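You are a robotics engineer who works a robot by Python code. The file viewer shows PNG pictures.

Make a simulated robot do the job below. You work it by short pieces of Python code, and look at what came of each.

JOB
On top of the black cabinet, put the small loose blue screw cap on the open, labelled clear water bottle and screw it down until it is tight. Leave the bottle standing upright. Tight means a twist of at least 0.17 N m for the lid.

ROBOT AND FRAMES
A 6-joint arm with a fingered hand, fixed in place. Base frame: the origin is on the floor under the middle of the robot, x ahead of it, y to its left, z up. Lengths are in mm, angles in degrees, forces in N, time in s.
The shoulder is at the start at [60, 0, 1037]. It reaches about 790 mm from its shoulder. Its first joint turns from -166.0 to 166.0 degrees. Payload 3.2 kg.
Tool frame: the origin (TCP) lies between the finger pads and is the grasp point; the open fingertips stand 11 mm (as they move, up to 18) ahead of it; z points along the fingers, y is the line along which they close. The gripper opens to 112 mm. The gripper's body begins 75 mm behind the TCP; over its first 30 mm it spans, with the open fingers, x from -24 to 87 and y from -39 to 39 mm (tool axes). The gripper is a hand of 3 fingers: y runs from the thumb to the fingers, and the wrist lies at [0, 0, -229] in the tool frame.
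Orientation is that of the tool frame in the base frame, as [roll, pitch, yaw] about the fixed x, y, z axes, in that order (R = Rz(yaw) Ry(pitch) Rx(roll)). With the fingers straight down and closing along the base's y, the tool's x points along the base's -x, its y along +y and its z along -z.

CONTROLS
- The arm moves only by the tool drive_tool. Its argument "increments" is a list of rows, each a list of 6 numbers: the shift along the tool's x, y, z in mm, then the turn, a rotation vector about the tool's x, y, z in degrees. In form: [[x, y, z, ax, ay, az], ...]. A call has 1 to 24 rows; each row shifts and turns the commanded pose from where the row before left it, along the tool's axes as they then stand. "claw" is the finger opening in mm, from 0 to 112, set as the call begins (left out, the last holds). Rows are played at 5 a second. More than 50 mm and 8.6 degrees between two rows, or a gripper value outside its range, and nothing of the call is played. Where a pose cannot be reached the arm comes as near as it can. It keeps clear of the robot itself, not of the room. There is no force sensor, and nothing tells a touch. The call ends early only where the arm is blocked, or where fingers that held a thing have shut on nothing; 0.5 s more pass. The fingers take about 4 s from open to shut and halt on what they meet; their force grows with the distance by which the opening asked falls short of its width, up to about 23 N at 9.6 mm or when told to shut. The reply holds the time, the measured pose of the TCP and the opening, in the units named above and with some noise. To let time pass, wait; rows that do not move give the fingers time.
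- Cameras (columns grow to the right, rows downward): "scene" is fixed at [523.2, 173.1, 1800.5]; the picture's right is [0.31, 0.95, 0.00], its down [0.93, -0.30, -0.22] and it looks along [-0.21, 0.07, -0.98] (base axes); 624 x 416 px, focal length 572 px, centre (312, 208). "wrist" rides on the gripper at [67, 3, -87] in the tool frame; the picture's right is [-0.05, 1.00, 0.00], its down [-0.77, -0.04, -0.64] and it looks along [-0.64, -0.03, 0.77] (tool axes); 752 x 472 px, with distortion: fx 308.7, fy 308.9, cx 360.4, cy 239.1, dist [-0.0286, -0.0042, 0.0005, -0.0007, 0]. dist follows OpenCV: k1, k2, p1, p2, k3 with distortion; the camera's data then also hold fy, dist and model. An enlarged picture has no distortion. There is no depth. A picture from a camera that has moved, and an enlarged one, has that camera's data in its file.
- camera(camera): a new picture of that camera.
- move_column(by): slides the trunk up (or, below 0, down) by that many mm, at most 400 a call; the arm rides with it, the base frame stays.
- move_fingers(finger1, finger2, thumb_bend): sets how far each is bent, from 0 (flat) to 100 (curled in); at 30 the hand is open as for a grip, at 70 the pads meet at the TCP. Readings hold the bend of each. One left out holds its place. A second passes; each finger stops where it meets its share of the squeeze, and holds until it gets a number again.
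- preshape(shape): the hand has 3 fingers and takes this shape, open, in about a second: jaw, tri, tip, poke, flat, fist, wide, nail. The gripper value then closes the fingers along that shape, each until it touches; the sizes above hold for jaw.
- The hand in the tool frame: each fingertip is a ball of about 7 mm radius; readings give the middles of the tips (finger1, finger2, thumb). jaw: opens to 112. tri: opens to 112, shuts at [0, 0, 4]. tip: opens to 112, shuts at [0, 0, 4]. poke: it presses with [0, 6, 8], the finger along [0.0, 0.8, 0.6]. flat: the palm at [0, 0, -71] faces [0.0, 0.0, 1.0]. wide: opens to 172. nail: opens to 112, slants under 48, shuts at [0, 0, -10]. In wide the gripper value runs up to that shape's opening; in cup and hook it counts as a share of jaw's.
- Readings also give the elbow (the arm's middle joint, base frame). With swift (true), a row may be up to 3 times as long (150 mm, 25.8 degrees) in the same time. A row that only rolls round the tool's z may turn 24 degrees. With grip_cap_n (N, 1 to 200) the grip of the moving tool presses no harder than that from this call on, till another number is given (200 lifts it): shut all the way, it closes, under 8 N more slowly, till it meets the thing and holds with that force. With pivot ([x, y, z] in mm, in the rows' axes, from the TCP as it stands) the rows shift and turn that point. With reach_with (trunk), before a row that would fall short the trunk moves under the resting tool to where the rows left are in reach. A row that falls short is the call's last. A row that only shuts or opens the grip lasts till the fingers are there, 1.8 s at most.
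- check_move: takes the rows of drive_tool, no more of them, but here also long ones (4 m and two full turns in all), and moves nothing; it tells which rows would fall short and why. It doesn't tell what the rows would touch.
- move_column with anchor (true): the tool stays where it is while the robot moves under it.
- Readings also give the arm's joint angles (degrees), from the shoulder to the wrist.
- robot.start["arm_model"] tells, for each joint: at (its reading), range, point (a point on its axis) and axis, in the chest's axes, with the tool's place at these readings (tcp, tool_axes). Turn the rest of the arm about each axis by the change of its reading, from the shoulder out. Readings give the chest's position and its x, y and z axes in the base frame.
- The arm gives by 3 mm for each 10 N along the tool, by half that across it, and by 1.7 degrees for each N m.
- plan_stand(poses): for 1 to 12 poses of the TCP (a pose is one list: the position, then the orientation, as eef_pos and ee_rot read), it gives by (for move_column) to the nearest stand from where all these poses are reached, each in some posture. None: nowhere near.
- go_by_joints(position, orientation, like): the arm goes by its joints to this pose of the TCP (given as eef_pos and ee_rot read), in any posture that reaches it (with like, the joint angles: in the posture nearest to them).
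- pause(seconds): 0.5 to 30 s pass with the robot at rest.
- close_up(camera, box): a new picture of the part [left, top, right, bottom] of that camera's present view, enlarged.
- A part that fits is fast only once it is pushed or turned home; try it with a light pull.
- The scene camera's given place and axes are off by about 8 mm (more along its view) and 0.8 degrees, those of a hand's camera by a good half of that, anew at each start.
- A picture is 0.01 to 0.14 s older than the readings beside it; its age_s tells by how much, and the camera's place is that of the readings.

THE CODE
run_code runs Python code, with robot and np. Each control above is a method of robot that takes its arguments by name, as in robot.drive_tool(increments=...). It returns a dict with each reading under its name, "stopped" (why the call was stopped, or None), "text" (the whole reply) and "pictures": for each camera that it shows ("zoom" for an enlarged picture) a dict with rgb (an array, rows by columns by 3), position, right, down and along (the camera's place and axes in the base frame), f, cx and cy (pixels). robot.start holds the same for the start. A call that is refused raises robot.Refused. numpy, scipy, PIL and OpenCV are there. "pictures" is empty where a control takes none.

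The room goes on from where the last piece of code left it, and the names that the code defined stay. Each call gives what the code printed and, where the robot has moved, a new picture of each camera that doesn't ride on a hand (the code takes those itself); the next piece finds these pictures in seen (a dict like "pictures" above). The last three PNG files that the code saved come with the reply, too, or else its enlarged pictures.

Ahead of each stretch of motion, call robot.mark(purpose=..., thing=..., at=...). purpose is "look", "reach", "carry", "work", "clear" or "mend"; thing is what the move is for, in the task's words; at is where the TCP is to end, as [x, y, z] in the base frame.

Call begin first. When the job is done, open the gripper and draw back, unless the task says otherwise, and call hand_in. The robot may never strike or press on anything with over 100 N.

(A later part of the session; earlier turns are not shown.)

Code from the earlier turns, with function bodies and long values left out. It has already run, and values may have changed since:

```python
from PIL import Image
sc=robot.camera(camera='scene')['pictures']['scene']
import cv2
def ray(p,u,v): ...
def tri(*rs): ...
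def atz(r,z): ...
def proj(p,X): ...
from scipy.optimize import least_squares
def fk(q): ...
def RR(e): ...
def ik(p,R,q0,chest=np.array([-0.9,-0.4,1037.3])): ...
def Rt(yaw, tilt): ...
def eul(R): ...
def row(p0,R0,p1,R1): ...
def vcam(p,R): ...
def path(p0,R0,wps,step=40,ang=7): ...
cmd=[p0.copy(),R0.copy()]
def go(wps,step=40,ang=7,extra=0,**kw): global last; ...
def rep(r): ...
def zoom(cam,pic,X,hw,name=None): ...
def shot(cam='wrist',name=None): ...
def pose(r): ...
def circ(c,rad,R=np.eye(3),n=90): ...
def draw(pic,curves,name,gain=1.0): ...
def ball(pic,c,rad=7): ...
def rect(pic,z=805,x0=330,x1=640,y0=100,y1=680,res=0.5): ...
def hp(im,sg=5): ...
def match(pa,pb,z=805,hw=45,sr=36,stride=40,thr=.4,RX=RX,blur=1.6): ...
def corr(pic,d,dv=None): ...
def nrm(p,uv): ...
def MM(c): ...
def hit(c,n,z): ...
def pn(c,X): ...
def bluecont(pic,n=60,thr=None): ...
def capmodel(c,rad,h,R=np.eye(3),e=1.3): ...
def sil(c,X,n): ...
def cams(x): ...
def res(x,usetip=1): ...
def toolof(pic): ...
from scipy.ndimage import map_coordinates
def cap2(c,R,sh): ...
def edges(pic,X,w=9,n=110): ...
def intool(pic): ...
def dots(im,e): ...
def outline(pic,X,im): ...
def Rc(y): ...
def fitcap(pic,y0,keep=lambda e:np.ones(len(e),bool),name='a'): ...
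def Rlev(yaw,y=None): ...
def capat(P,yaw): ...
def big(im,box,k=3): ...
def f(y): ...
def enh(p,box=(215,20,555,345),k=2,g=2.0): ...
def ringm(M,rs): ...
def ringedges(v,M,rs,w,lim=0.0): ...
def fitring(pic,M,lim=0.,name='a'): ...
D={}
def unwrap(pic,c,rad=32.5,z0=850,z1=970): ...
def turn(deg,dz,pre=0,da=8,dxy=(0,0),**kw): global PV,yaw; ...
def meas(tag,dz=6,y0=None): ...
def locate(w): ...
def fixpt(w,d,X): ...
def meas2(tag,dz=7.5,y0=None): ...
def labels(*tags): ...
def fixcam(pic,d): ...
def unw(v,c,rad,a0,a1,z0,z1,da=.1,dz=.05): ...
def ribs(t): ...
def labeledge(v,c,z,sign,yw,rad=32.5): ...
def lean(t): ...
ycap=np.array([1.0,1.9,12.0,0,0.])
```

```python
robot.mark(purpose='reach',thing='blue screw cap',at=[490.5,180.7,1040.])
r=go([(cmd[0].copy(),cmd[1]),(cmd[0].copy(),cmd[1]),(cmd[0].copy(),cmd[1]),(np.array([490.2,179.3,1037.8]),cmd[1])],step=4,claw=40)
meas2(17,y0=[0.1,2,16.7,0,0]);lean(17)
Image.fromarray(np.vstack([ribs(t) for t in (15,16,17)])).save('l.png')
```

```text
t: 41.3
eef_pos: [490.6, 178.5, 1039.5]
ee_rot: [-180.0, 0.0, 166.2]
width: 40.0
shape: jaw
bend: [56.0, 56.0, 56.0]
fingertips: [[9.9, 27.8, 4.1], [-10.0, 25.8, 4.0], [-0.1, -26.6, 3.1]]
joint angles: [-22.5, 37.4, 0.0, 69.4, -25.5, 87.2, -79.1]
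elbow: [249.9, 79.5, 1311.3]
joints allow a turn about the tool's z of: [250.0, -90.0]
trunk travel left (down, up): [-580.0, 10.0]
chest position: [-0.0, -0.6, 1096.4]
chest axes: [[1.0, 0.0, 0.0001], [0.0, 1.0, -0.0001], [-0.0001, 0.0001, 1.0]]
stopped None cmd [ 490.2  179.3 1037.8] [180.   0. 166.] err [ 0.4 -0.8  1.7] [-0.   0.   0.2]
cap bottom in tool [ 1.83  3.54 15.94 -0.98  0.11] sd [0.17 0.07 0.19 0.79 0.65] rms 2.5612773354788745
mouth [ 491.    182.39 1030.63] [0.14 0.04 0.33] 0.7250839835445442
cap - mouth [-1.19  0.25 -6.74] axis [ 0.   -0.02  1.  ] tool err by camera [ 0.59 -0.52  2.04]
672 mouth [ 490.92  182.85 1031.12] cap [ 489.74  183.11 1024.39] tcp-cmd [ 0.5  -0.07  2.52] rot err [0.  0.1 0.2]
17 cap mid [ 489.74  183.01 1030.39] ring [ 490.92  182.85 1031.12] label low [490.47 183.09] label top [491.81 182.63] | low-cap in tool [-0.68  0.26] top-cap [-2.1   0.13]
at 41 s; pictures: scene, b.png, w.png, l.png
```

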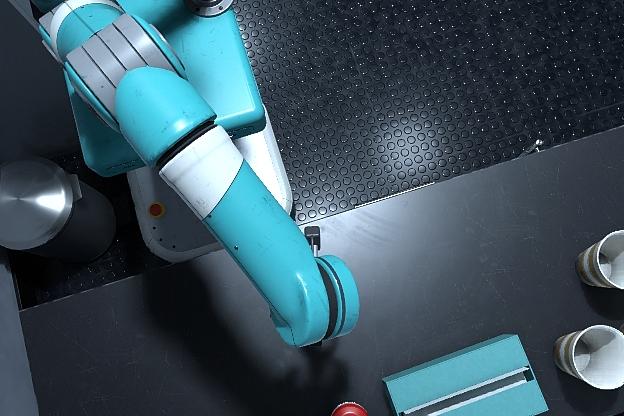

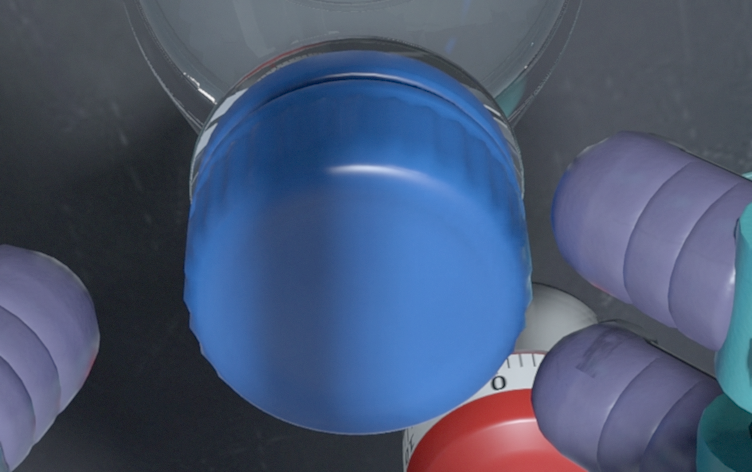

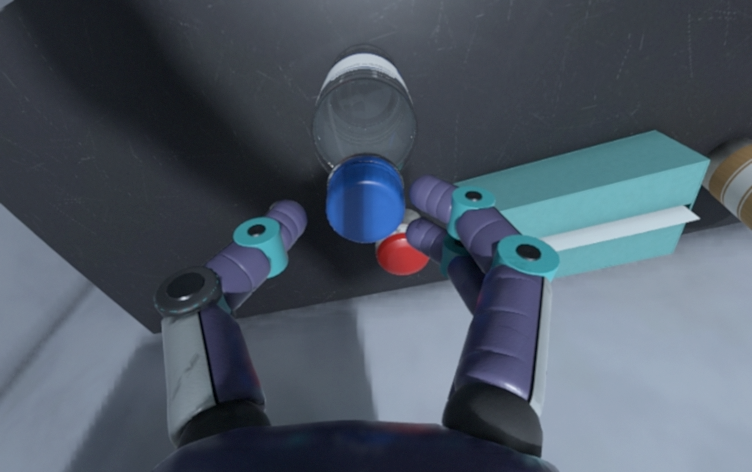

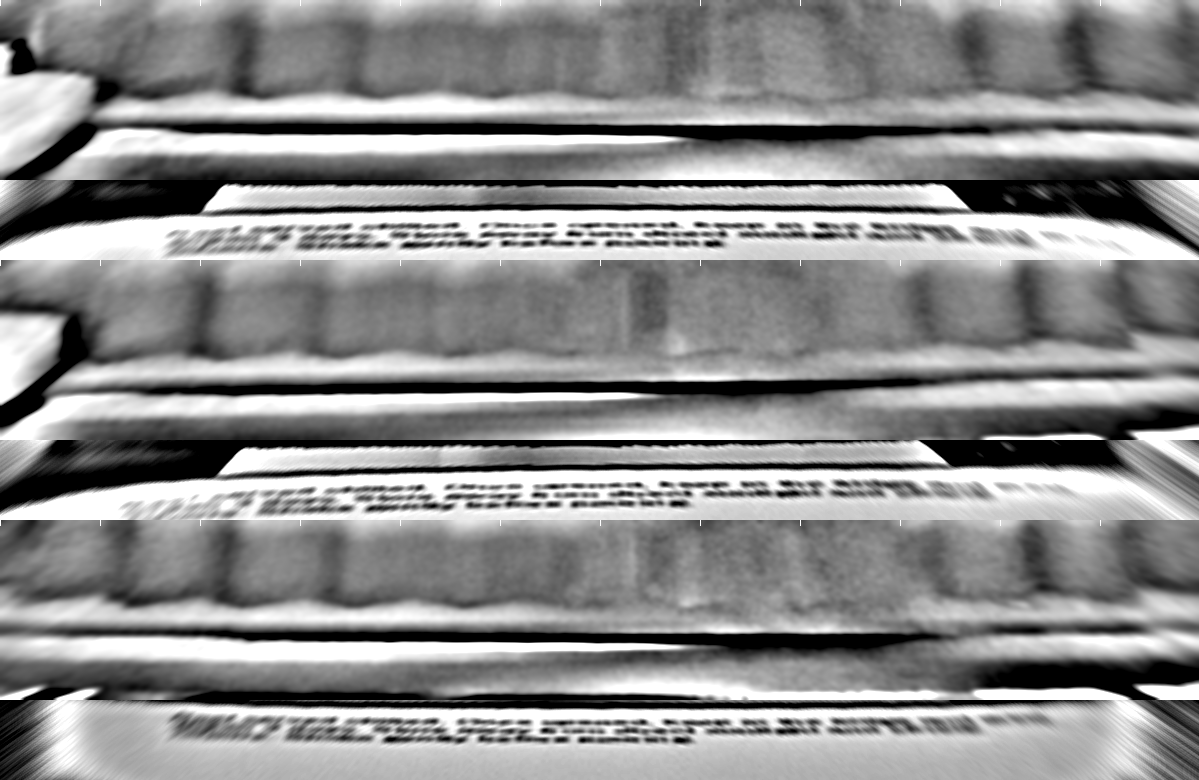

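```python
r=go([(cmd[0]+[-.3,1.5,-.6],cmd[1])],claw=0,extra=4)
meas2(18,y0=[0.5,2.2,16.4,0,0]);lean(18)
```

```text
t: 42.8
eef_pos: [490.2, 181.1, 1037.9]
ee_rot: [-180.0, -0.1, 166.2]
width: 24.9
shape: jaw
bend: [61.0, 61.0, 62.0]
fingertips: [[9.5, 20.4, 4.0], [-10.1, 19.5, 4.1], [0.4, -18.1, 2.7]]
joint angles: [-22.7, 37.4, 0.0, 69.5, -25.4, 87.0, -78.8]
elbow: [251.2, 77.6, 1311.7]
joints allow a turn about the tool's z of: [250.0, -90.0]
trunk travel left (down, up): [-580.0, 10.0]
chest position: [-0.0, -0.5, 1096.4]
chest axes: [[1.0, 0.0, 0.0001], [0.0, 1.0, -0.0002], [-0.0001, 0.0002, 1.0]]
stopped None cmd [ 489.9  180.8 1037.2] [180.   0. 166.] err [0.3 0.3 0.7] [0.02 0.1  0.2 ]
cap bottom in tool [-0.77  1.46 16.53  7.51 -2.92] sd [0.16 0.06 0.19 0.77 1.02] rms 2.4850994118156233
mouth [ 491.1   184.11 1030.4 ] [0.18 0.06 0.42] 1.2036285062150827
cap - mouth [-0.34 -0.43 -7.63] axis [-0.01  0.14  0.99] tool err by camera [-0.13  1.66  2.11]
724 mouth [ 491.25  182.67 1030.61] cap [ 490.94  182.24 1022.98] tcp-cmd [-0.02  0.21  2.31] rot err [-0.02  0.13  0.23]
18 cap mid [ 490.85  183.07 1028.92] ring [ 491.25  182.67 1030.61] label low [490.51 183.05] label top [490.58 182.98] | low-cap in tool [ 0.32 -0.1 ] top-cap [ 0.24 -0.15]
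at 43 s; pictures: scene, a.png, b.png, w.png
```

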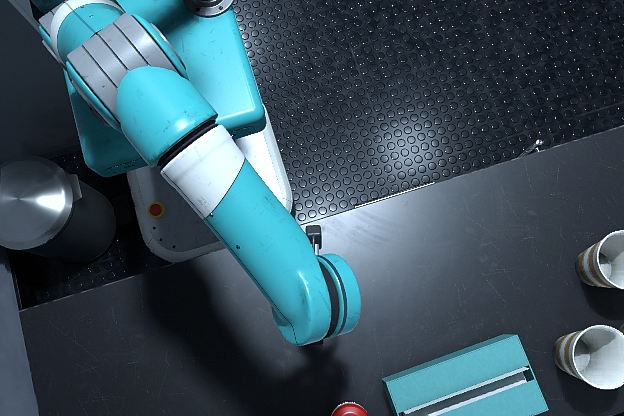

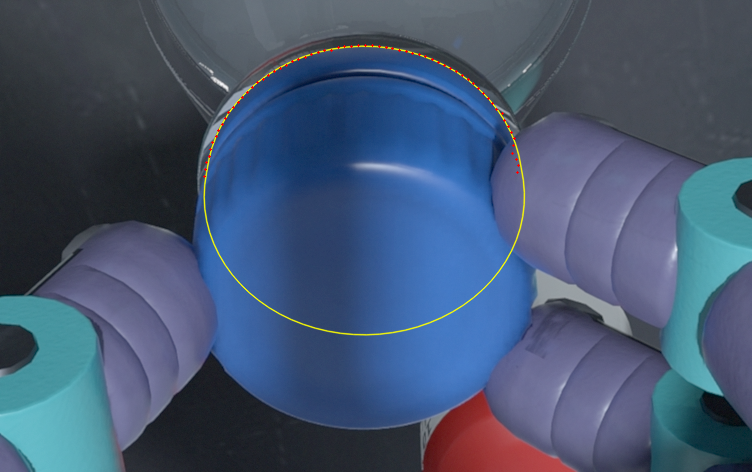

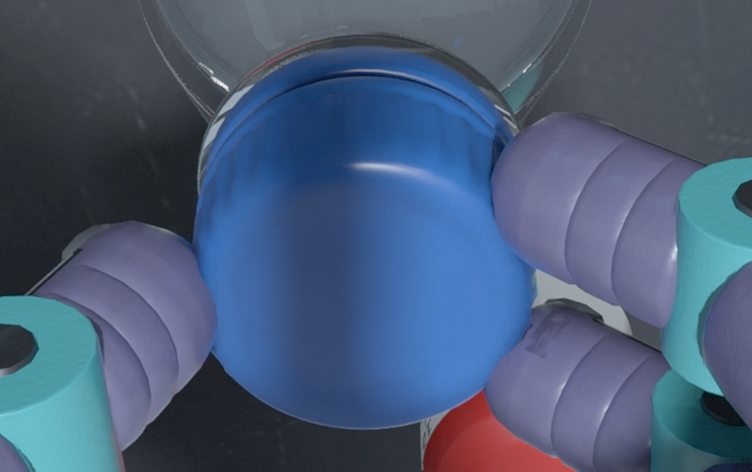

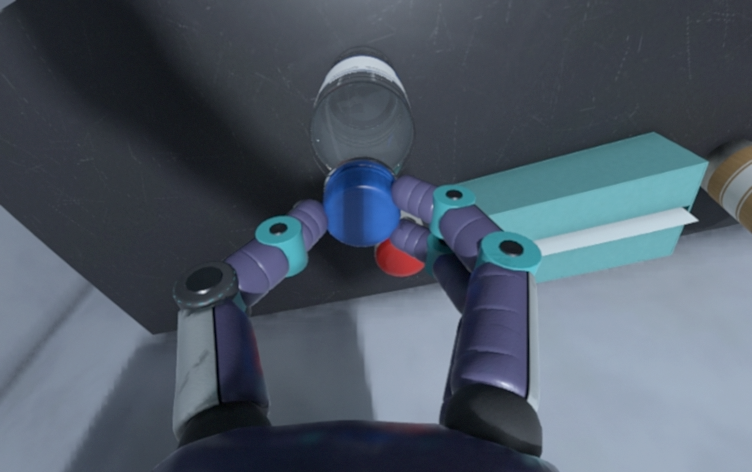

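```python
robot.mark(purpose='work',thing='blue screw cap',at=[490,181,1033])
r=go([(cmd[0]+[0.3,-0.5,-20],cmd[1])],step=2.5)
meas2(19,y0=[0.3,2.2,11.5,0,0]);lean(19)
```

```text
t: 45.0
eef_pos: [490.4, 180.5, 1031.2]
ee_rot: [179.3, 0.6, 166.0]
width: 28.4
shape: jaw
bend: [62.0, 62.0, 61.0]
fingertips: [[10.1, 20.4, 2.7], [-10.2, 19.6, 2.9], [-0.5, -16.9, 2.5]]
joint angles: [-22.7, 37.4, 0.0, 71.1, -24.1, 83.8, -77.5]
elbow: [251.2, 77.6, 1311.7]
joints allow a turn about the tool's z of: [250.0, -90.0]
trunk travel left (down, up): [-580.0, 10.0]
chest position: [-2.3, -0.5, 1097.8]
chest axes: [[1.0, -0.0001, 0.002], [0.0001, 1.0, 0.0009], [-0.002, -0.0009, 1.0]]
stopped None cmd [ 490.2  180.3 1017.2] [180.   0. 166.] err [ 0.2  0.2 14. ] [ 0.53 -0.75  0.  ]
cap bottom in tool [-0.08  2.21 10.36  2.75 -2.48] sd [0.21 0.09 0.22 1.02 0.93] rms 2.442096398821642
mouth [ 490.9   182.93 1029.4 ] [0.18 0.06 0.38] 1.452013471553551
cap - mouth [-0.72  0.07 -6.92] axis [-0.04  0.05  1.  ] tool err by camera [-0.74  0.5  15.62]
810 mouth [ 491.2   182.98 1030.1 ] cap [ 490.49  183.05 1023.18] tcp-cmd [-0.45  0.54 16.31] rot err [ 0.49 -0.69  0.  ]
19 cap mid [ 490.23  183.34 1029.17] ring [ 491.2   182.98 1030.1 ] label low [490.35 183.25] label top [490.36 183.22] | low-cap in tool [-0.14 -0.07] top-cap [-0.16 -0.09]
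at 45 s; pictures: scene, a.png, b.png, w.png
```

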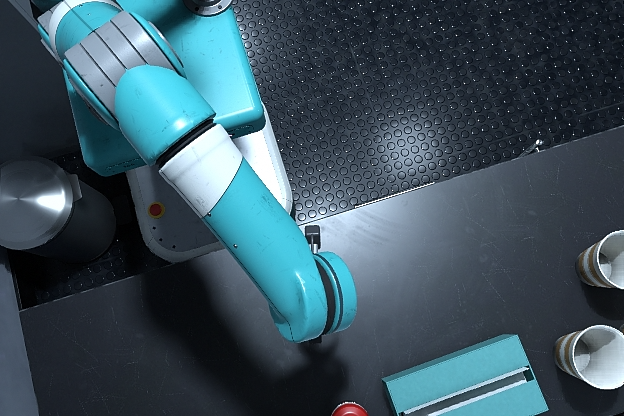

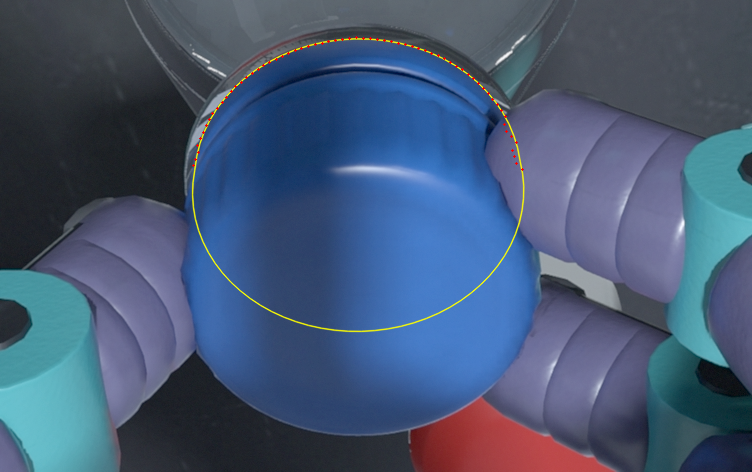

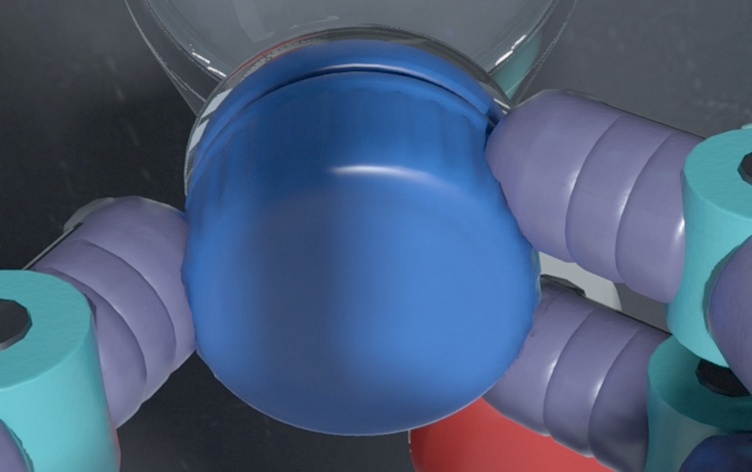

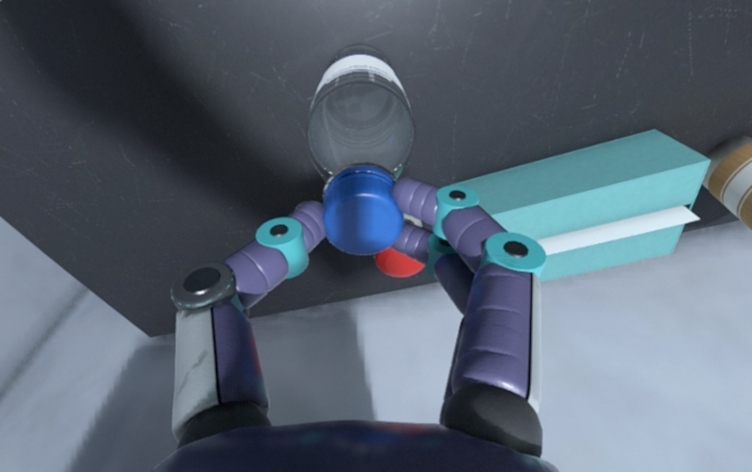

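```python
ycap=np.array([0.6,2.3,12.0,0,0.]);PV=cmd[0]+cmd[1]@ycap[:3]
r=turn(21,-2.0,da=3.5)
meas2(20,y0=[1.2,2.2,8.5,0,0]);lean(20)
Image.fromarray(np.vstack([ribs(t) for t in (17,19,20)])).save('l.png')
```

```text
t: 46.5
eef_pos: [488.1, 181.2, 1027.2]
ee_rot: [179.3, 0.1, 145.3]
width: 28.9
shape: jaw
bend: [62.0, 62.0, 61.0]
fingertips: [[10.2, 19.8, 1.8], [-10.2, 19.6, 2.9], [-0.5, -16.9, 2.5]]
joint angles: [-22.7, 37.7, 0.0, 71.8, -23.7, 83.1, -56.6]
elbow: [250.0, 81.4, 1308.4]
joints allow a turn about the tool's z of: [220.0, -110.0]
trunk travel left (down, up): [-580.0, 10.0]
chest position: [-2.1, -0.0, 1097.7]
chest axes: [[1.0, 0.0002, 0.0018], [-0.0002, 1.0, 0.0004], [-0.0018, -0.0004, 1.0]]
stopped None cmd [ 489.35  180.45 1015.2 ] [180.   0. 145.] err [-1.25  0.75 12.  ] [ 0.52 -0.48  0.3 ]
cap bottom in tool [ 0.78  3.03  8.77 -3.6   2.95] sd [0.19 0.08 0.24 0.74 0.57] rms 2.297750138170788
mouth [ 493.35  183.54 1023.46] [0.25 0.19 0.68] 3.5253846086214278
cap - mouth [-2.43  1.2  -2.76] axis [ 0.   -0.09  1.  ] tool err by camera [ 0.45  1.28 14.23]
503 mouth [ 492.47  183.58 1022.47] cap [ 490.04  184.78 1019.7 ] tcp-cmd [-0.43  1.32 13.24] rot err [ 0.49 -0.38  0.47]
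20 cap mid [ 490.04  184.25 1025.68] ring [ 492.47  183.58 1022.47] label low [490.91 183.36] label top [490.98 183.27] | low-cap in tool [-1.22 -0.23] top-cap [-1.32 -0.27]
at 46 s; pictures: scene, b.png, w.png, l.png
```

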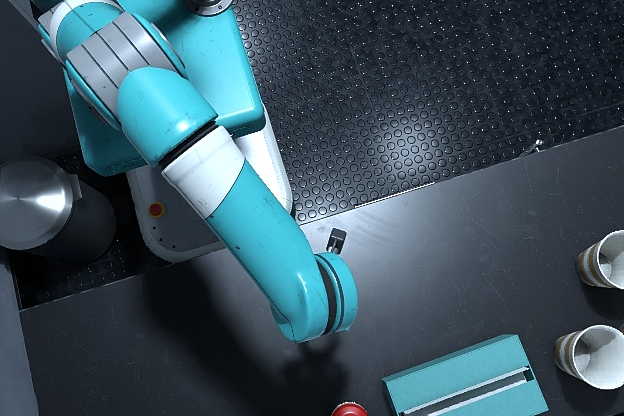

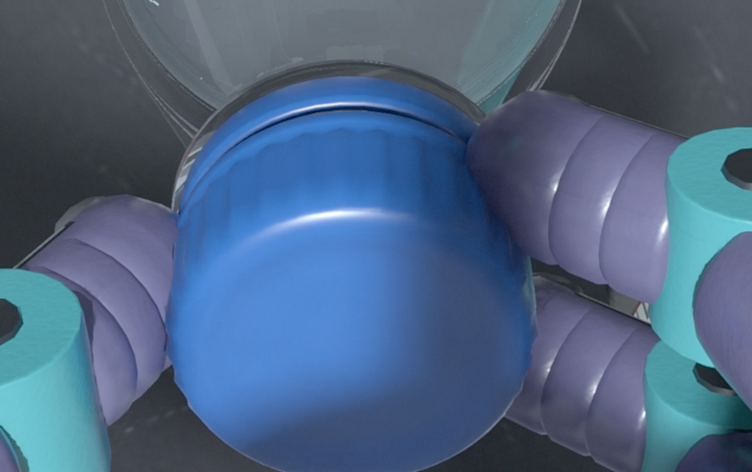

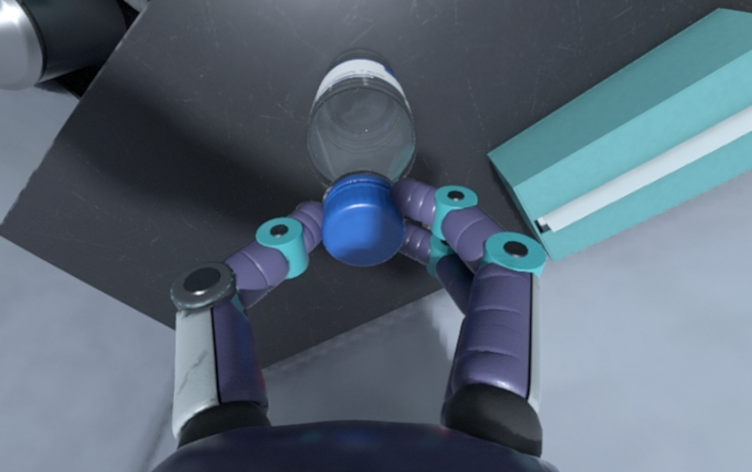

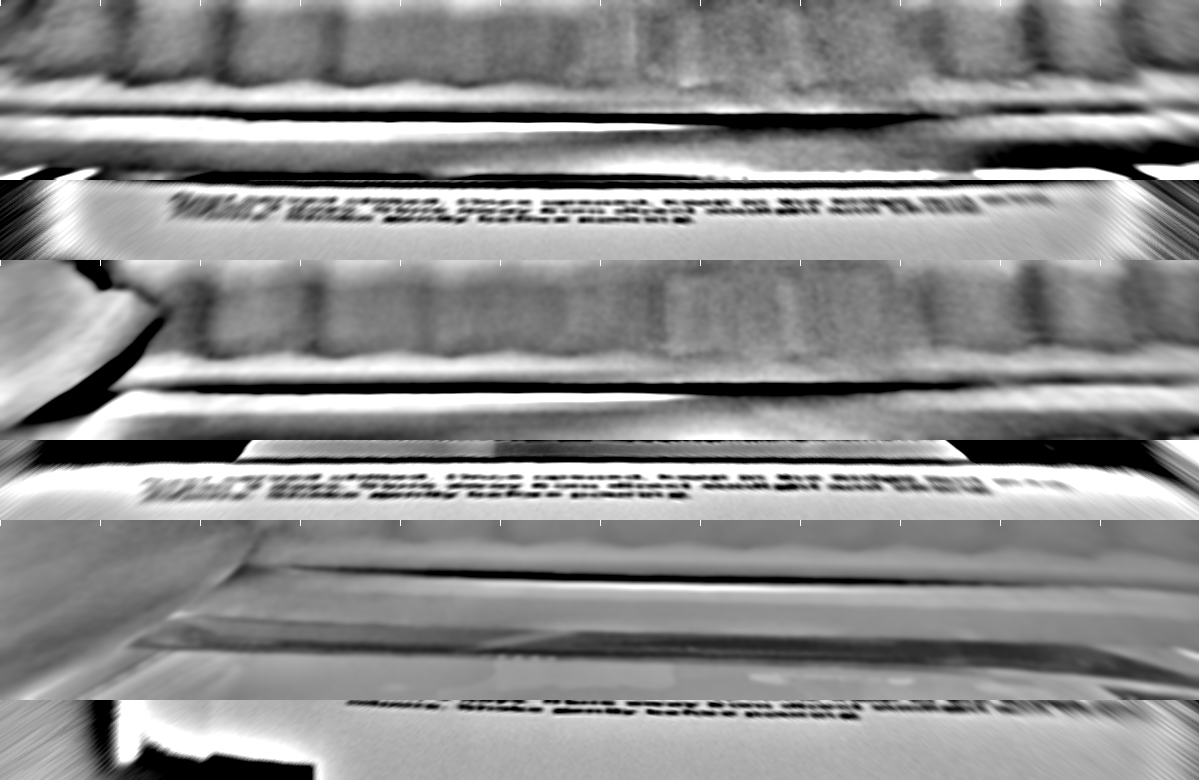

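```python
meas2(21,y0=[-1,2.0,5.3,0,0]);lean(21)
def ribs2(t):
    d=D[t];v=fixcam(d['b'],d['dd']);yw=eul(toolof(d['w'])[1])[2];c=np.array([490.5,183.,1023.1]) if t>14 else np.r_[fixpt(d['w'],d['dd'],d['M'])[:2],1023.1]
    for _ in range(2):
        e=labeledge(v,c,886,-1,yw);P=hit(v,nrm(v,e),886)[:,:2];c[:2]=least_squares(lambda c:(np.linalg.norm(P-c,axis=1)-32.5)/.08,c[:2],loss='cauchy').x
    g=unw(fixcam(d['m'],d['dd']),c,15.5,yw-60,yw+60,-6,12,dz=.1).astype(np.float32).sum(2);g=np.log(g+10)
    g=cv2.GaussianBlur(g,(0,0),2)-cv2.GaussianBlur(g,(0,0),30);a=np.clip(128+g/g[30:100,300:].std()*35,0,255).astype(np.uint8)[:,:1199]
    b=unw(v,c,32.5,yw-60,yw+60,-112,-88,dz=.3).astype(np.float32).sum(2);b=np.clip(170+(b/cv2.GaussianBlur(b,(0,0),25)-1)*600,0,255).astype(np.uint8)[:,:1199]
    im=np.vstack([a,b]);im[:6,::100]=255;return im
Image.fromarray(np.vstack([ribs2(t) for t in (13,14,15,19,21)])).save('l.png')
```

```text
cap bottom in tool [-1.63  2.38  5.63  0.01 -5.45] sd [0.19 0.09 0.17 0.93 0.92] rms 2.1644877423343747
mouth [ 492.54  182.58 1031.31] [0.16 0.14 0.42] 1.488286725297211
cap - mouth [-0.03  0.23 -7.48] axis [-0.08  0.05  1.  ] tool err by camera [ 0.45  1.28 14.23]
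400 mouth [ 491.47  182.61 1030.32] cap [ 491.46  182.83 1022.84] tcp-cmd [-0.62  1.3  13.24] rot err [ 0.49 -0.42  0.47]
21 cap mid [ 490.95  183.11 1028.81] ring [ 491.47  182.61 1030.32] label low [490.82 183.35] label top [490.87 183.26] | low-cap in tool [0.24 0.13] top-cap [0.15 0.08]
at 46 s; pictures: b.png, w.png, l.png
```

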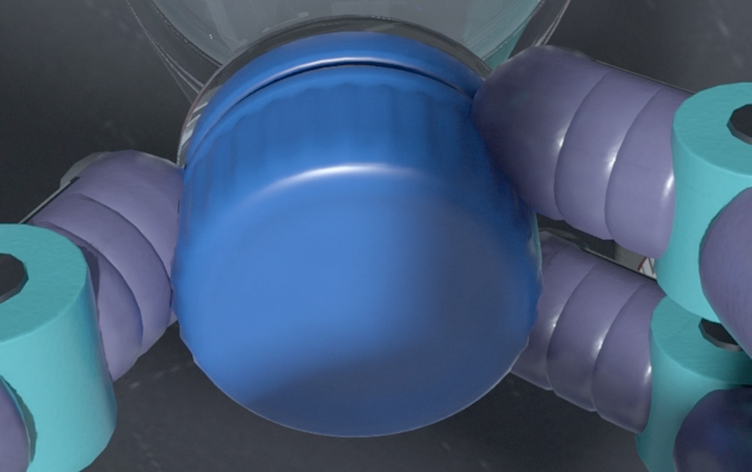

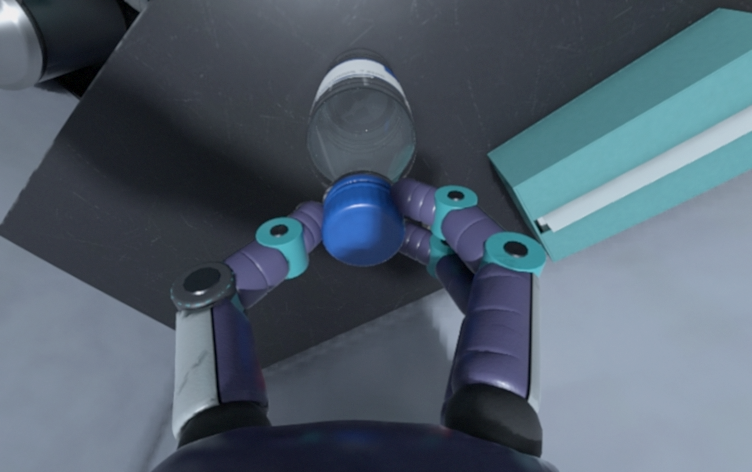

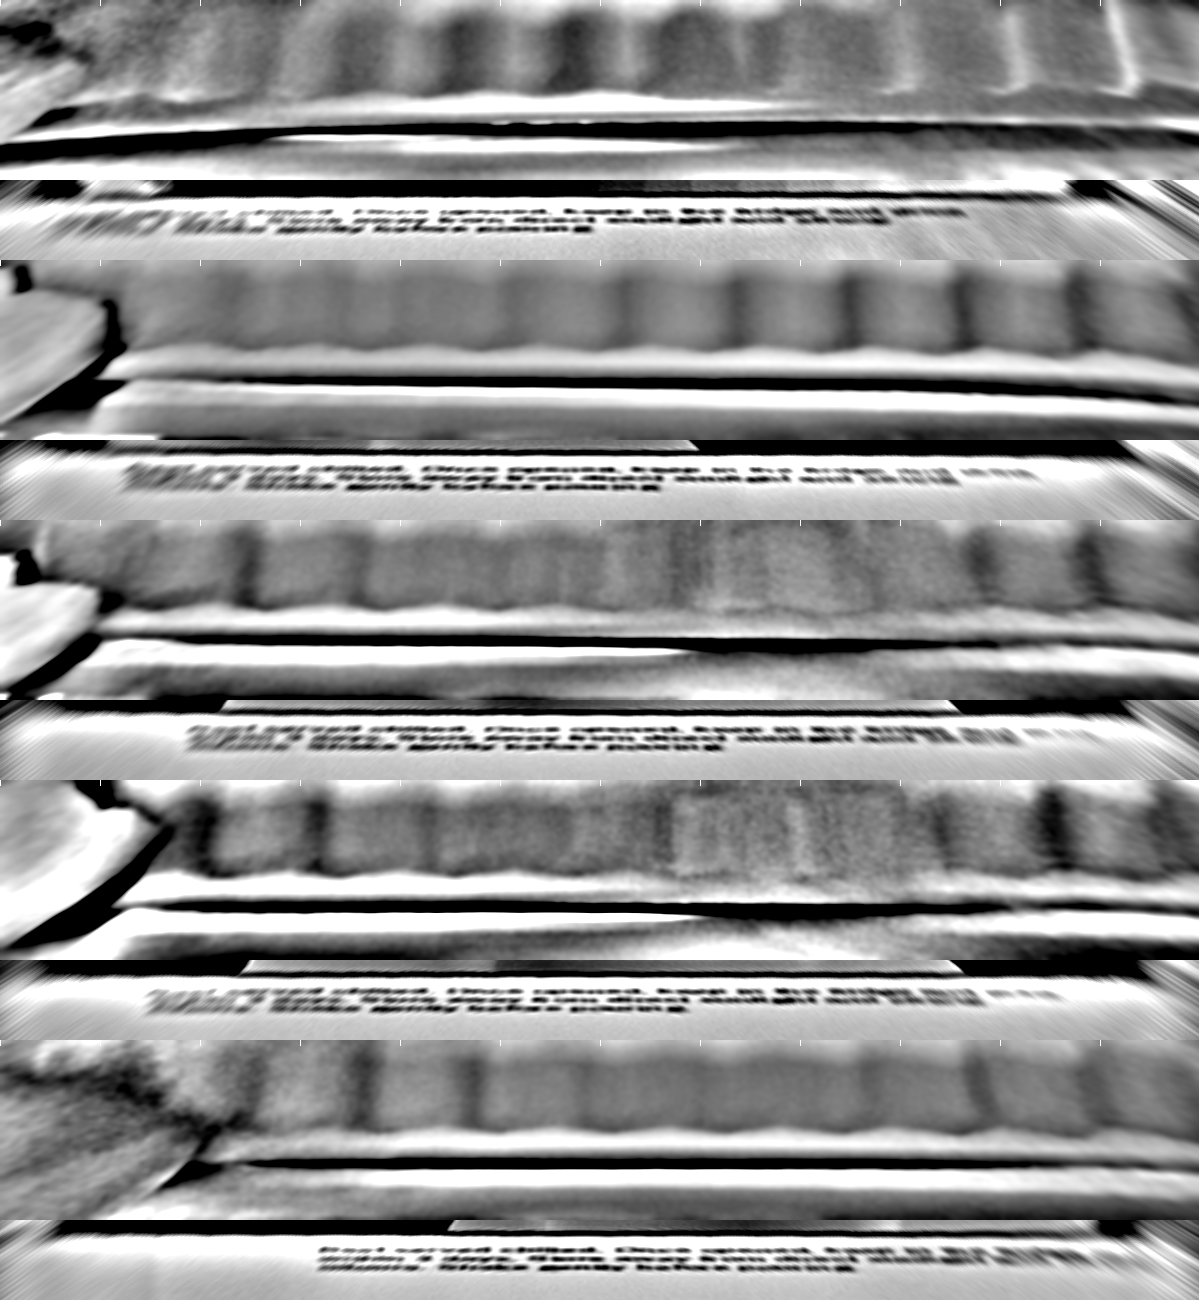

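```python
robot.mark(purpose='clear',thing='blue screw cap',at=[400,170,1120])
r=go([(cmd[0]+[0,0,13],cmd[1])],step=3.3)
Rn=cmd[1].copy();pc=cmd[0].copy()
r=go([(pc,Rn),(pc,Rn),(pc,Rn),(pc,Rn),(pc+[0,0,12],Rn),(pc+[-5,0,45],Rn),(np.array([400,170,1120.]),Rt(170,5))],claw=90)
wf=shot(name='w');zf2=zoom('wrist',wf,np.array([490.8,183,1020]),63);draw(zf2,[],'a',1.5)
sf=zoom('scene',sc,np.array([494,190,1000]),80,'b')
```

```text
t: 48.1
eef_pos: [488.9, 181.5, 1029.3]
ee_rot: [179.9, -0.3, 144.8]
width: 27.7
shape: jaw
bend: [62.0, 62.0, 61.0]
fingertips: [[9.3, 18.5, 3.8], [-10.2, 19.6, 2.9], [-0.5, -16.9, 2.5]]
joint angles: [-22.8, 37.7, 0.0, 70.9, -24.3, 84.8, -56.7]
elbow: [250.0, 81.2, 1308.6]
joints allow a turn about the tool's z of: [220.0, -110.0]
trunk travel left (down, up): [-580.0, 10.0]
chest position: [-0.4, -0.2, 1096.0]
chest axes: [[1.0, -0.0001, 0.0001], [0.0001, 1.0, -0.0001], [-0.0001, 0.0001, 1.0]]
stopped None cmd [ 489.35  180.45 1028.2 ] [180.   0. 145.] err [-0.45  1.05  1.1 ] [ 0.25  0.19 -0.2 ]
t: 52.1
eef_pos: [398.3, 173.7, 1121.4]
ee_rot: [-179.9, 5.3, 170.0]
width: 88.5
shape: jaw
bend: [38.0, 38.0, 38.0]
fingertips: [[9.8, 51.2, 4.4], [-10.3, 51.7, 5.4], [0.2, -52.1, 3.6]]
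joint angles: [-29.2, 13.4, 0.0, 90.0, -28.7, 86.3, -75.0]
elbow: [149.7, 50.7, 1376.0]
joints allow a turn about the tool's z of: [240.0, -90.0]
trunk travel left (down, up): [-580.0, 10.0]
chest position: [-0.1, 0.0, 1096.0]
chest axes: [[1.0, 0.0, -0.0002], [0.0, 1.0, -0.0003], [0.0002, 0.0003, 1.0]]
stopped None cmd [ 400.  170. 1120.] [180.   5. 170.] err [-1.7  3.7  1.4] [-0.15 -0.28 -0.01]
at 52 s; pictures: scene, w.png, a.png, b.png
```

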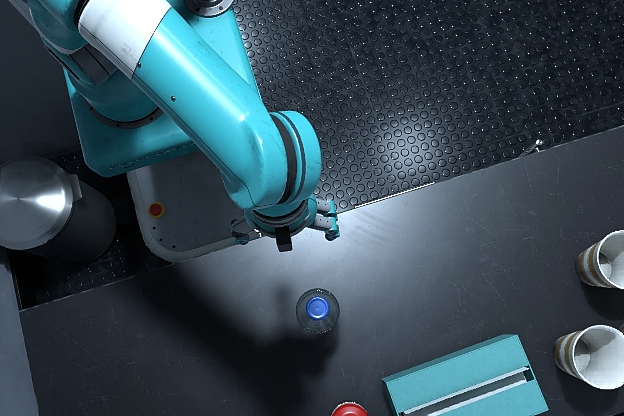

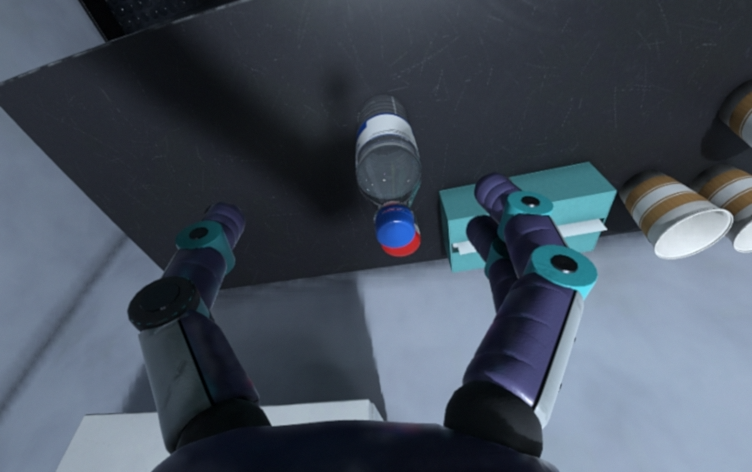

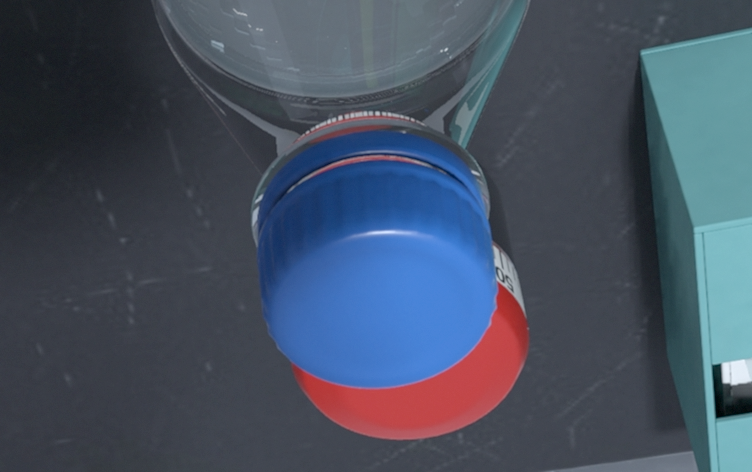

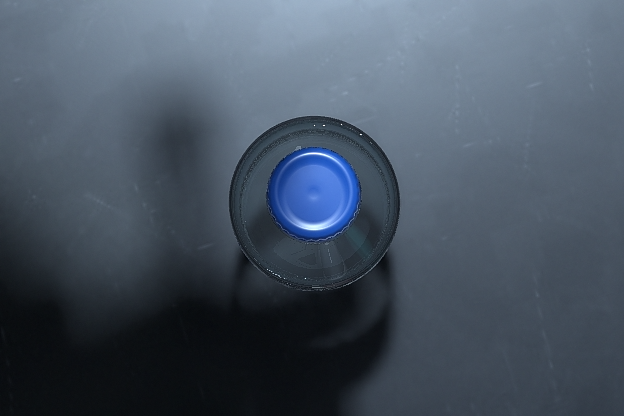

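Request:
hand_in()

```text
Handed in.
```

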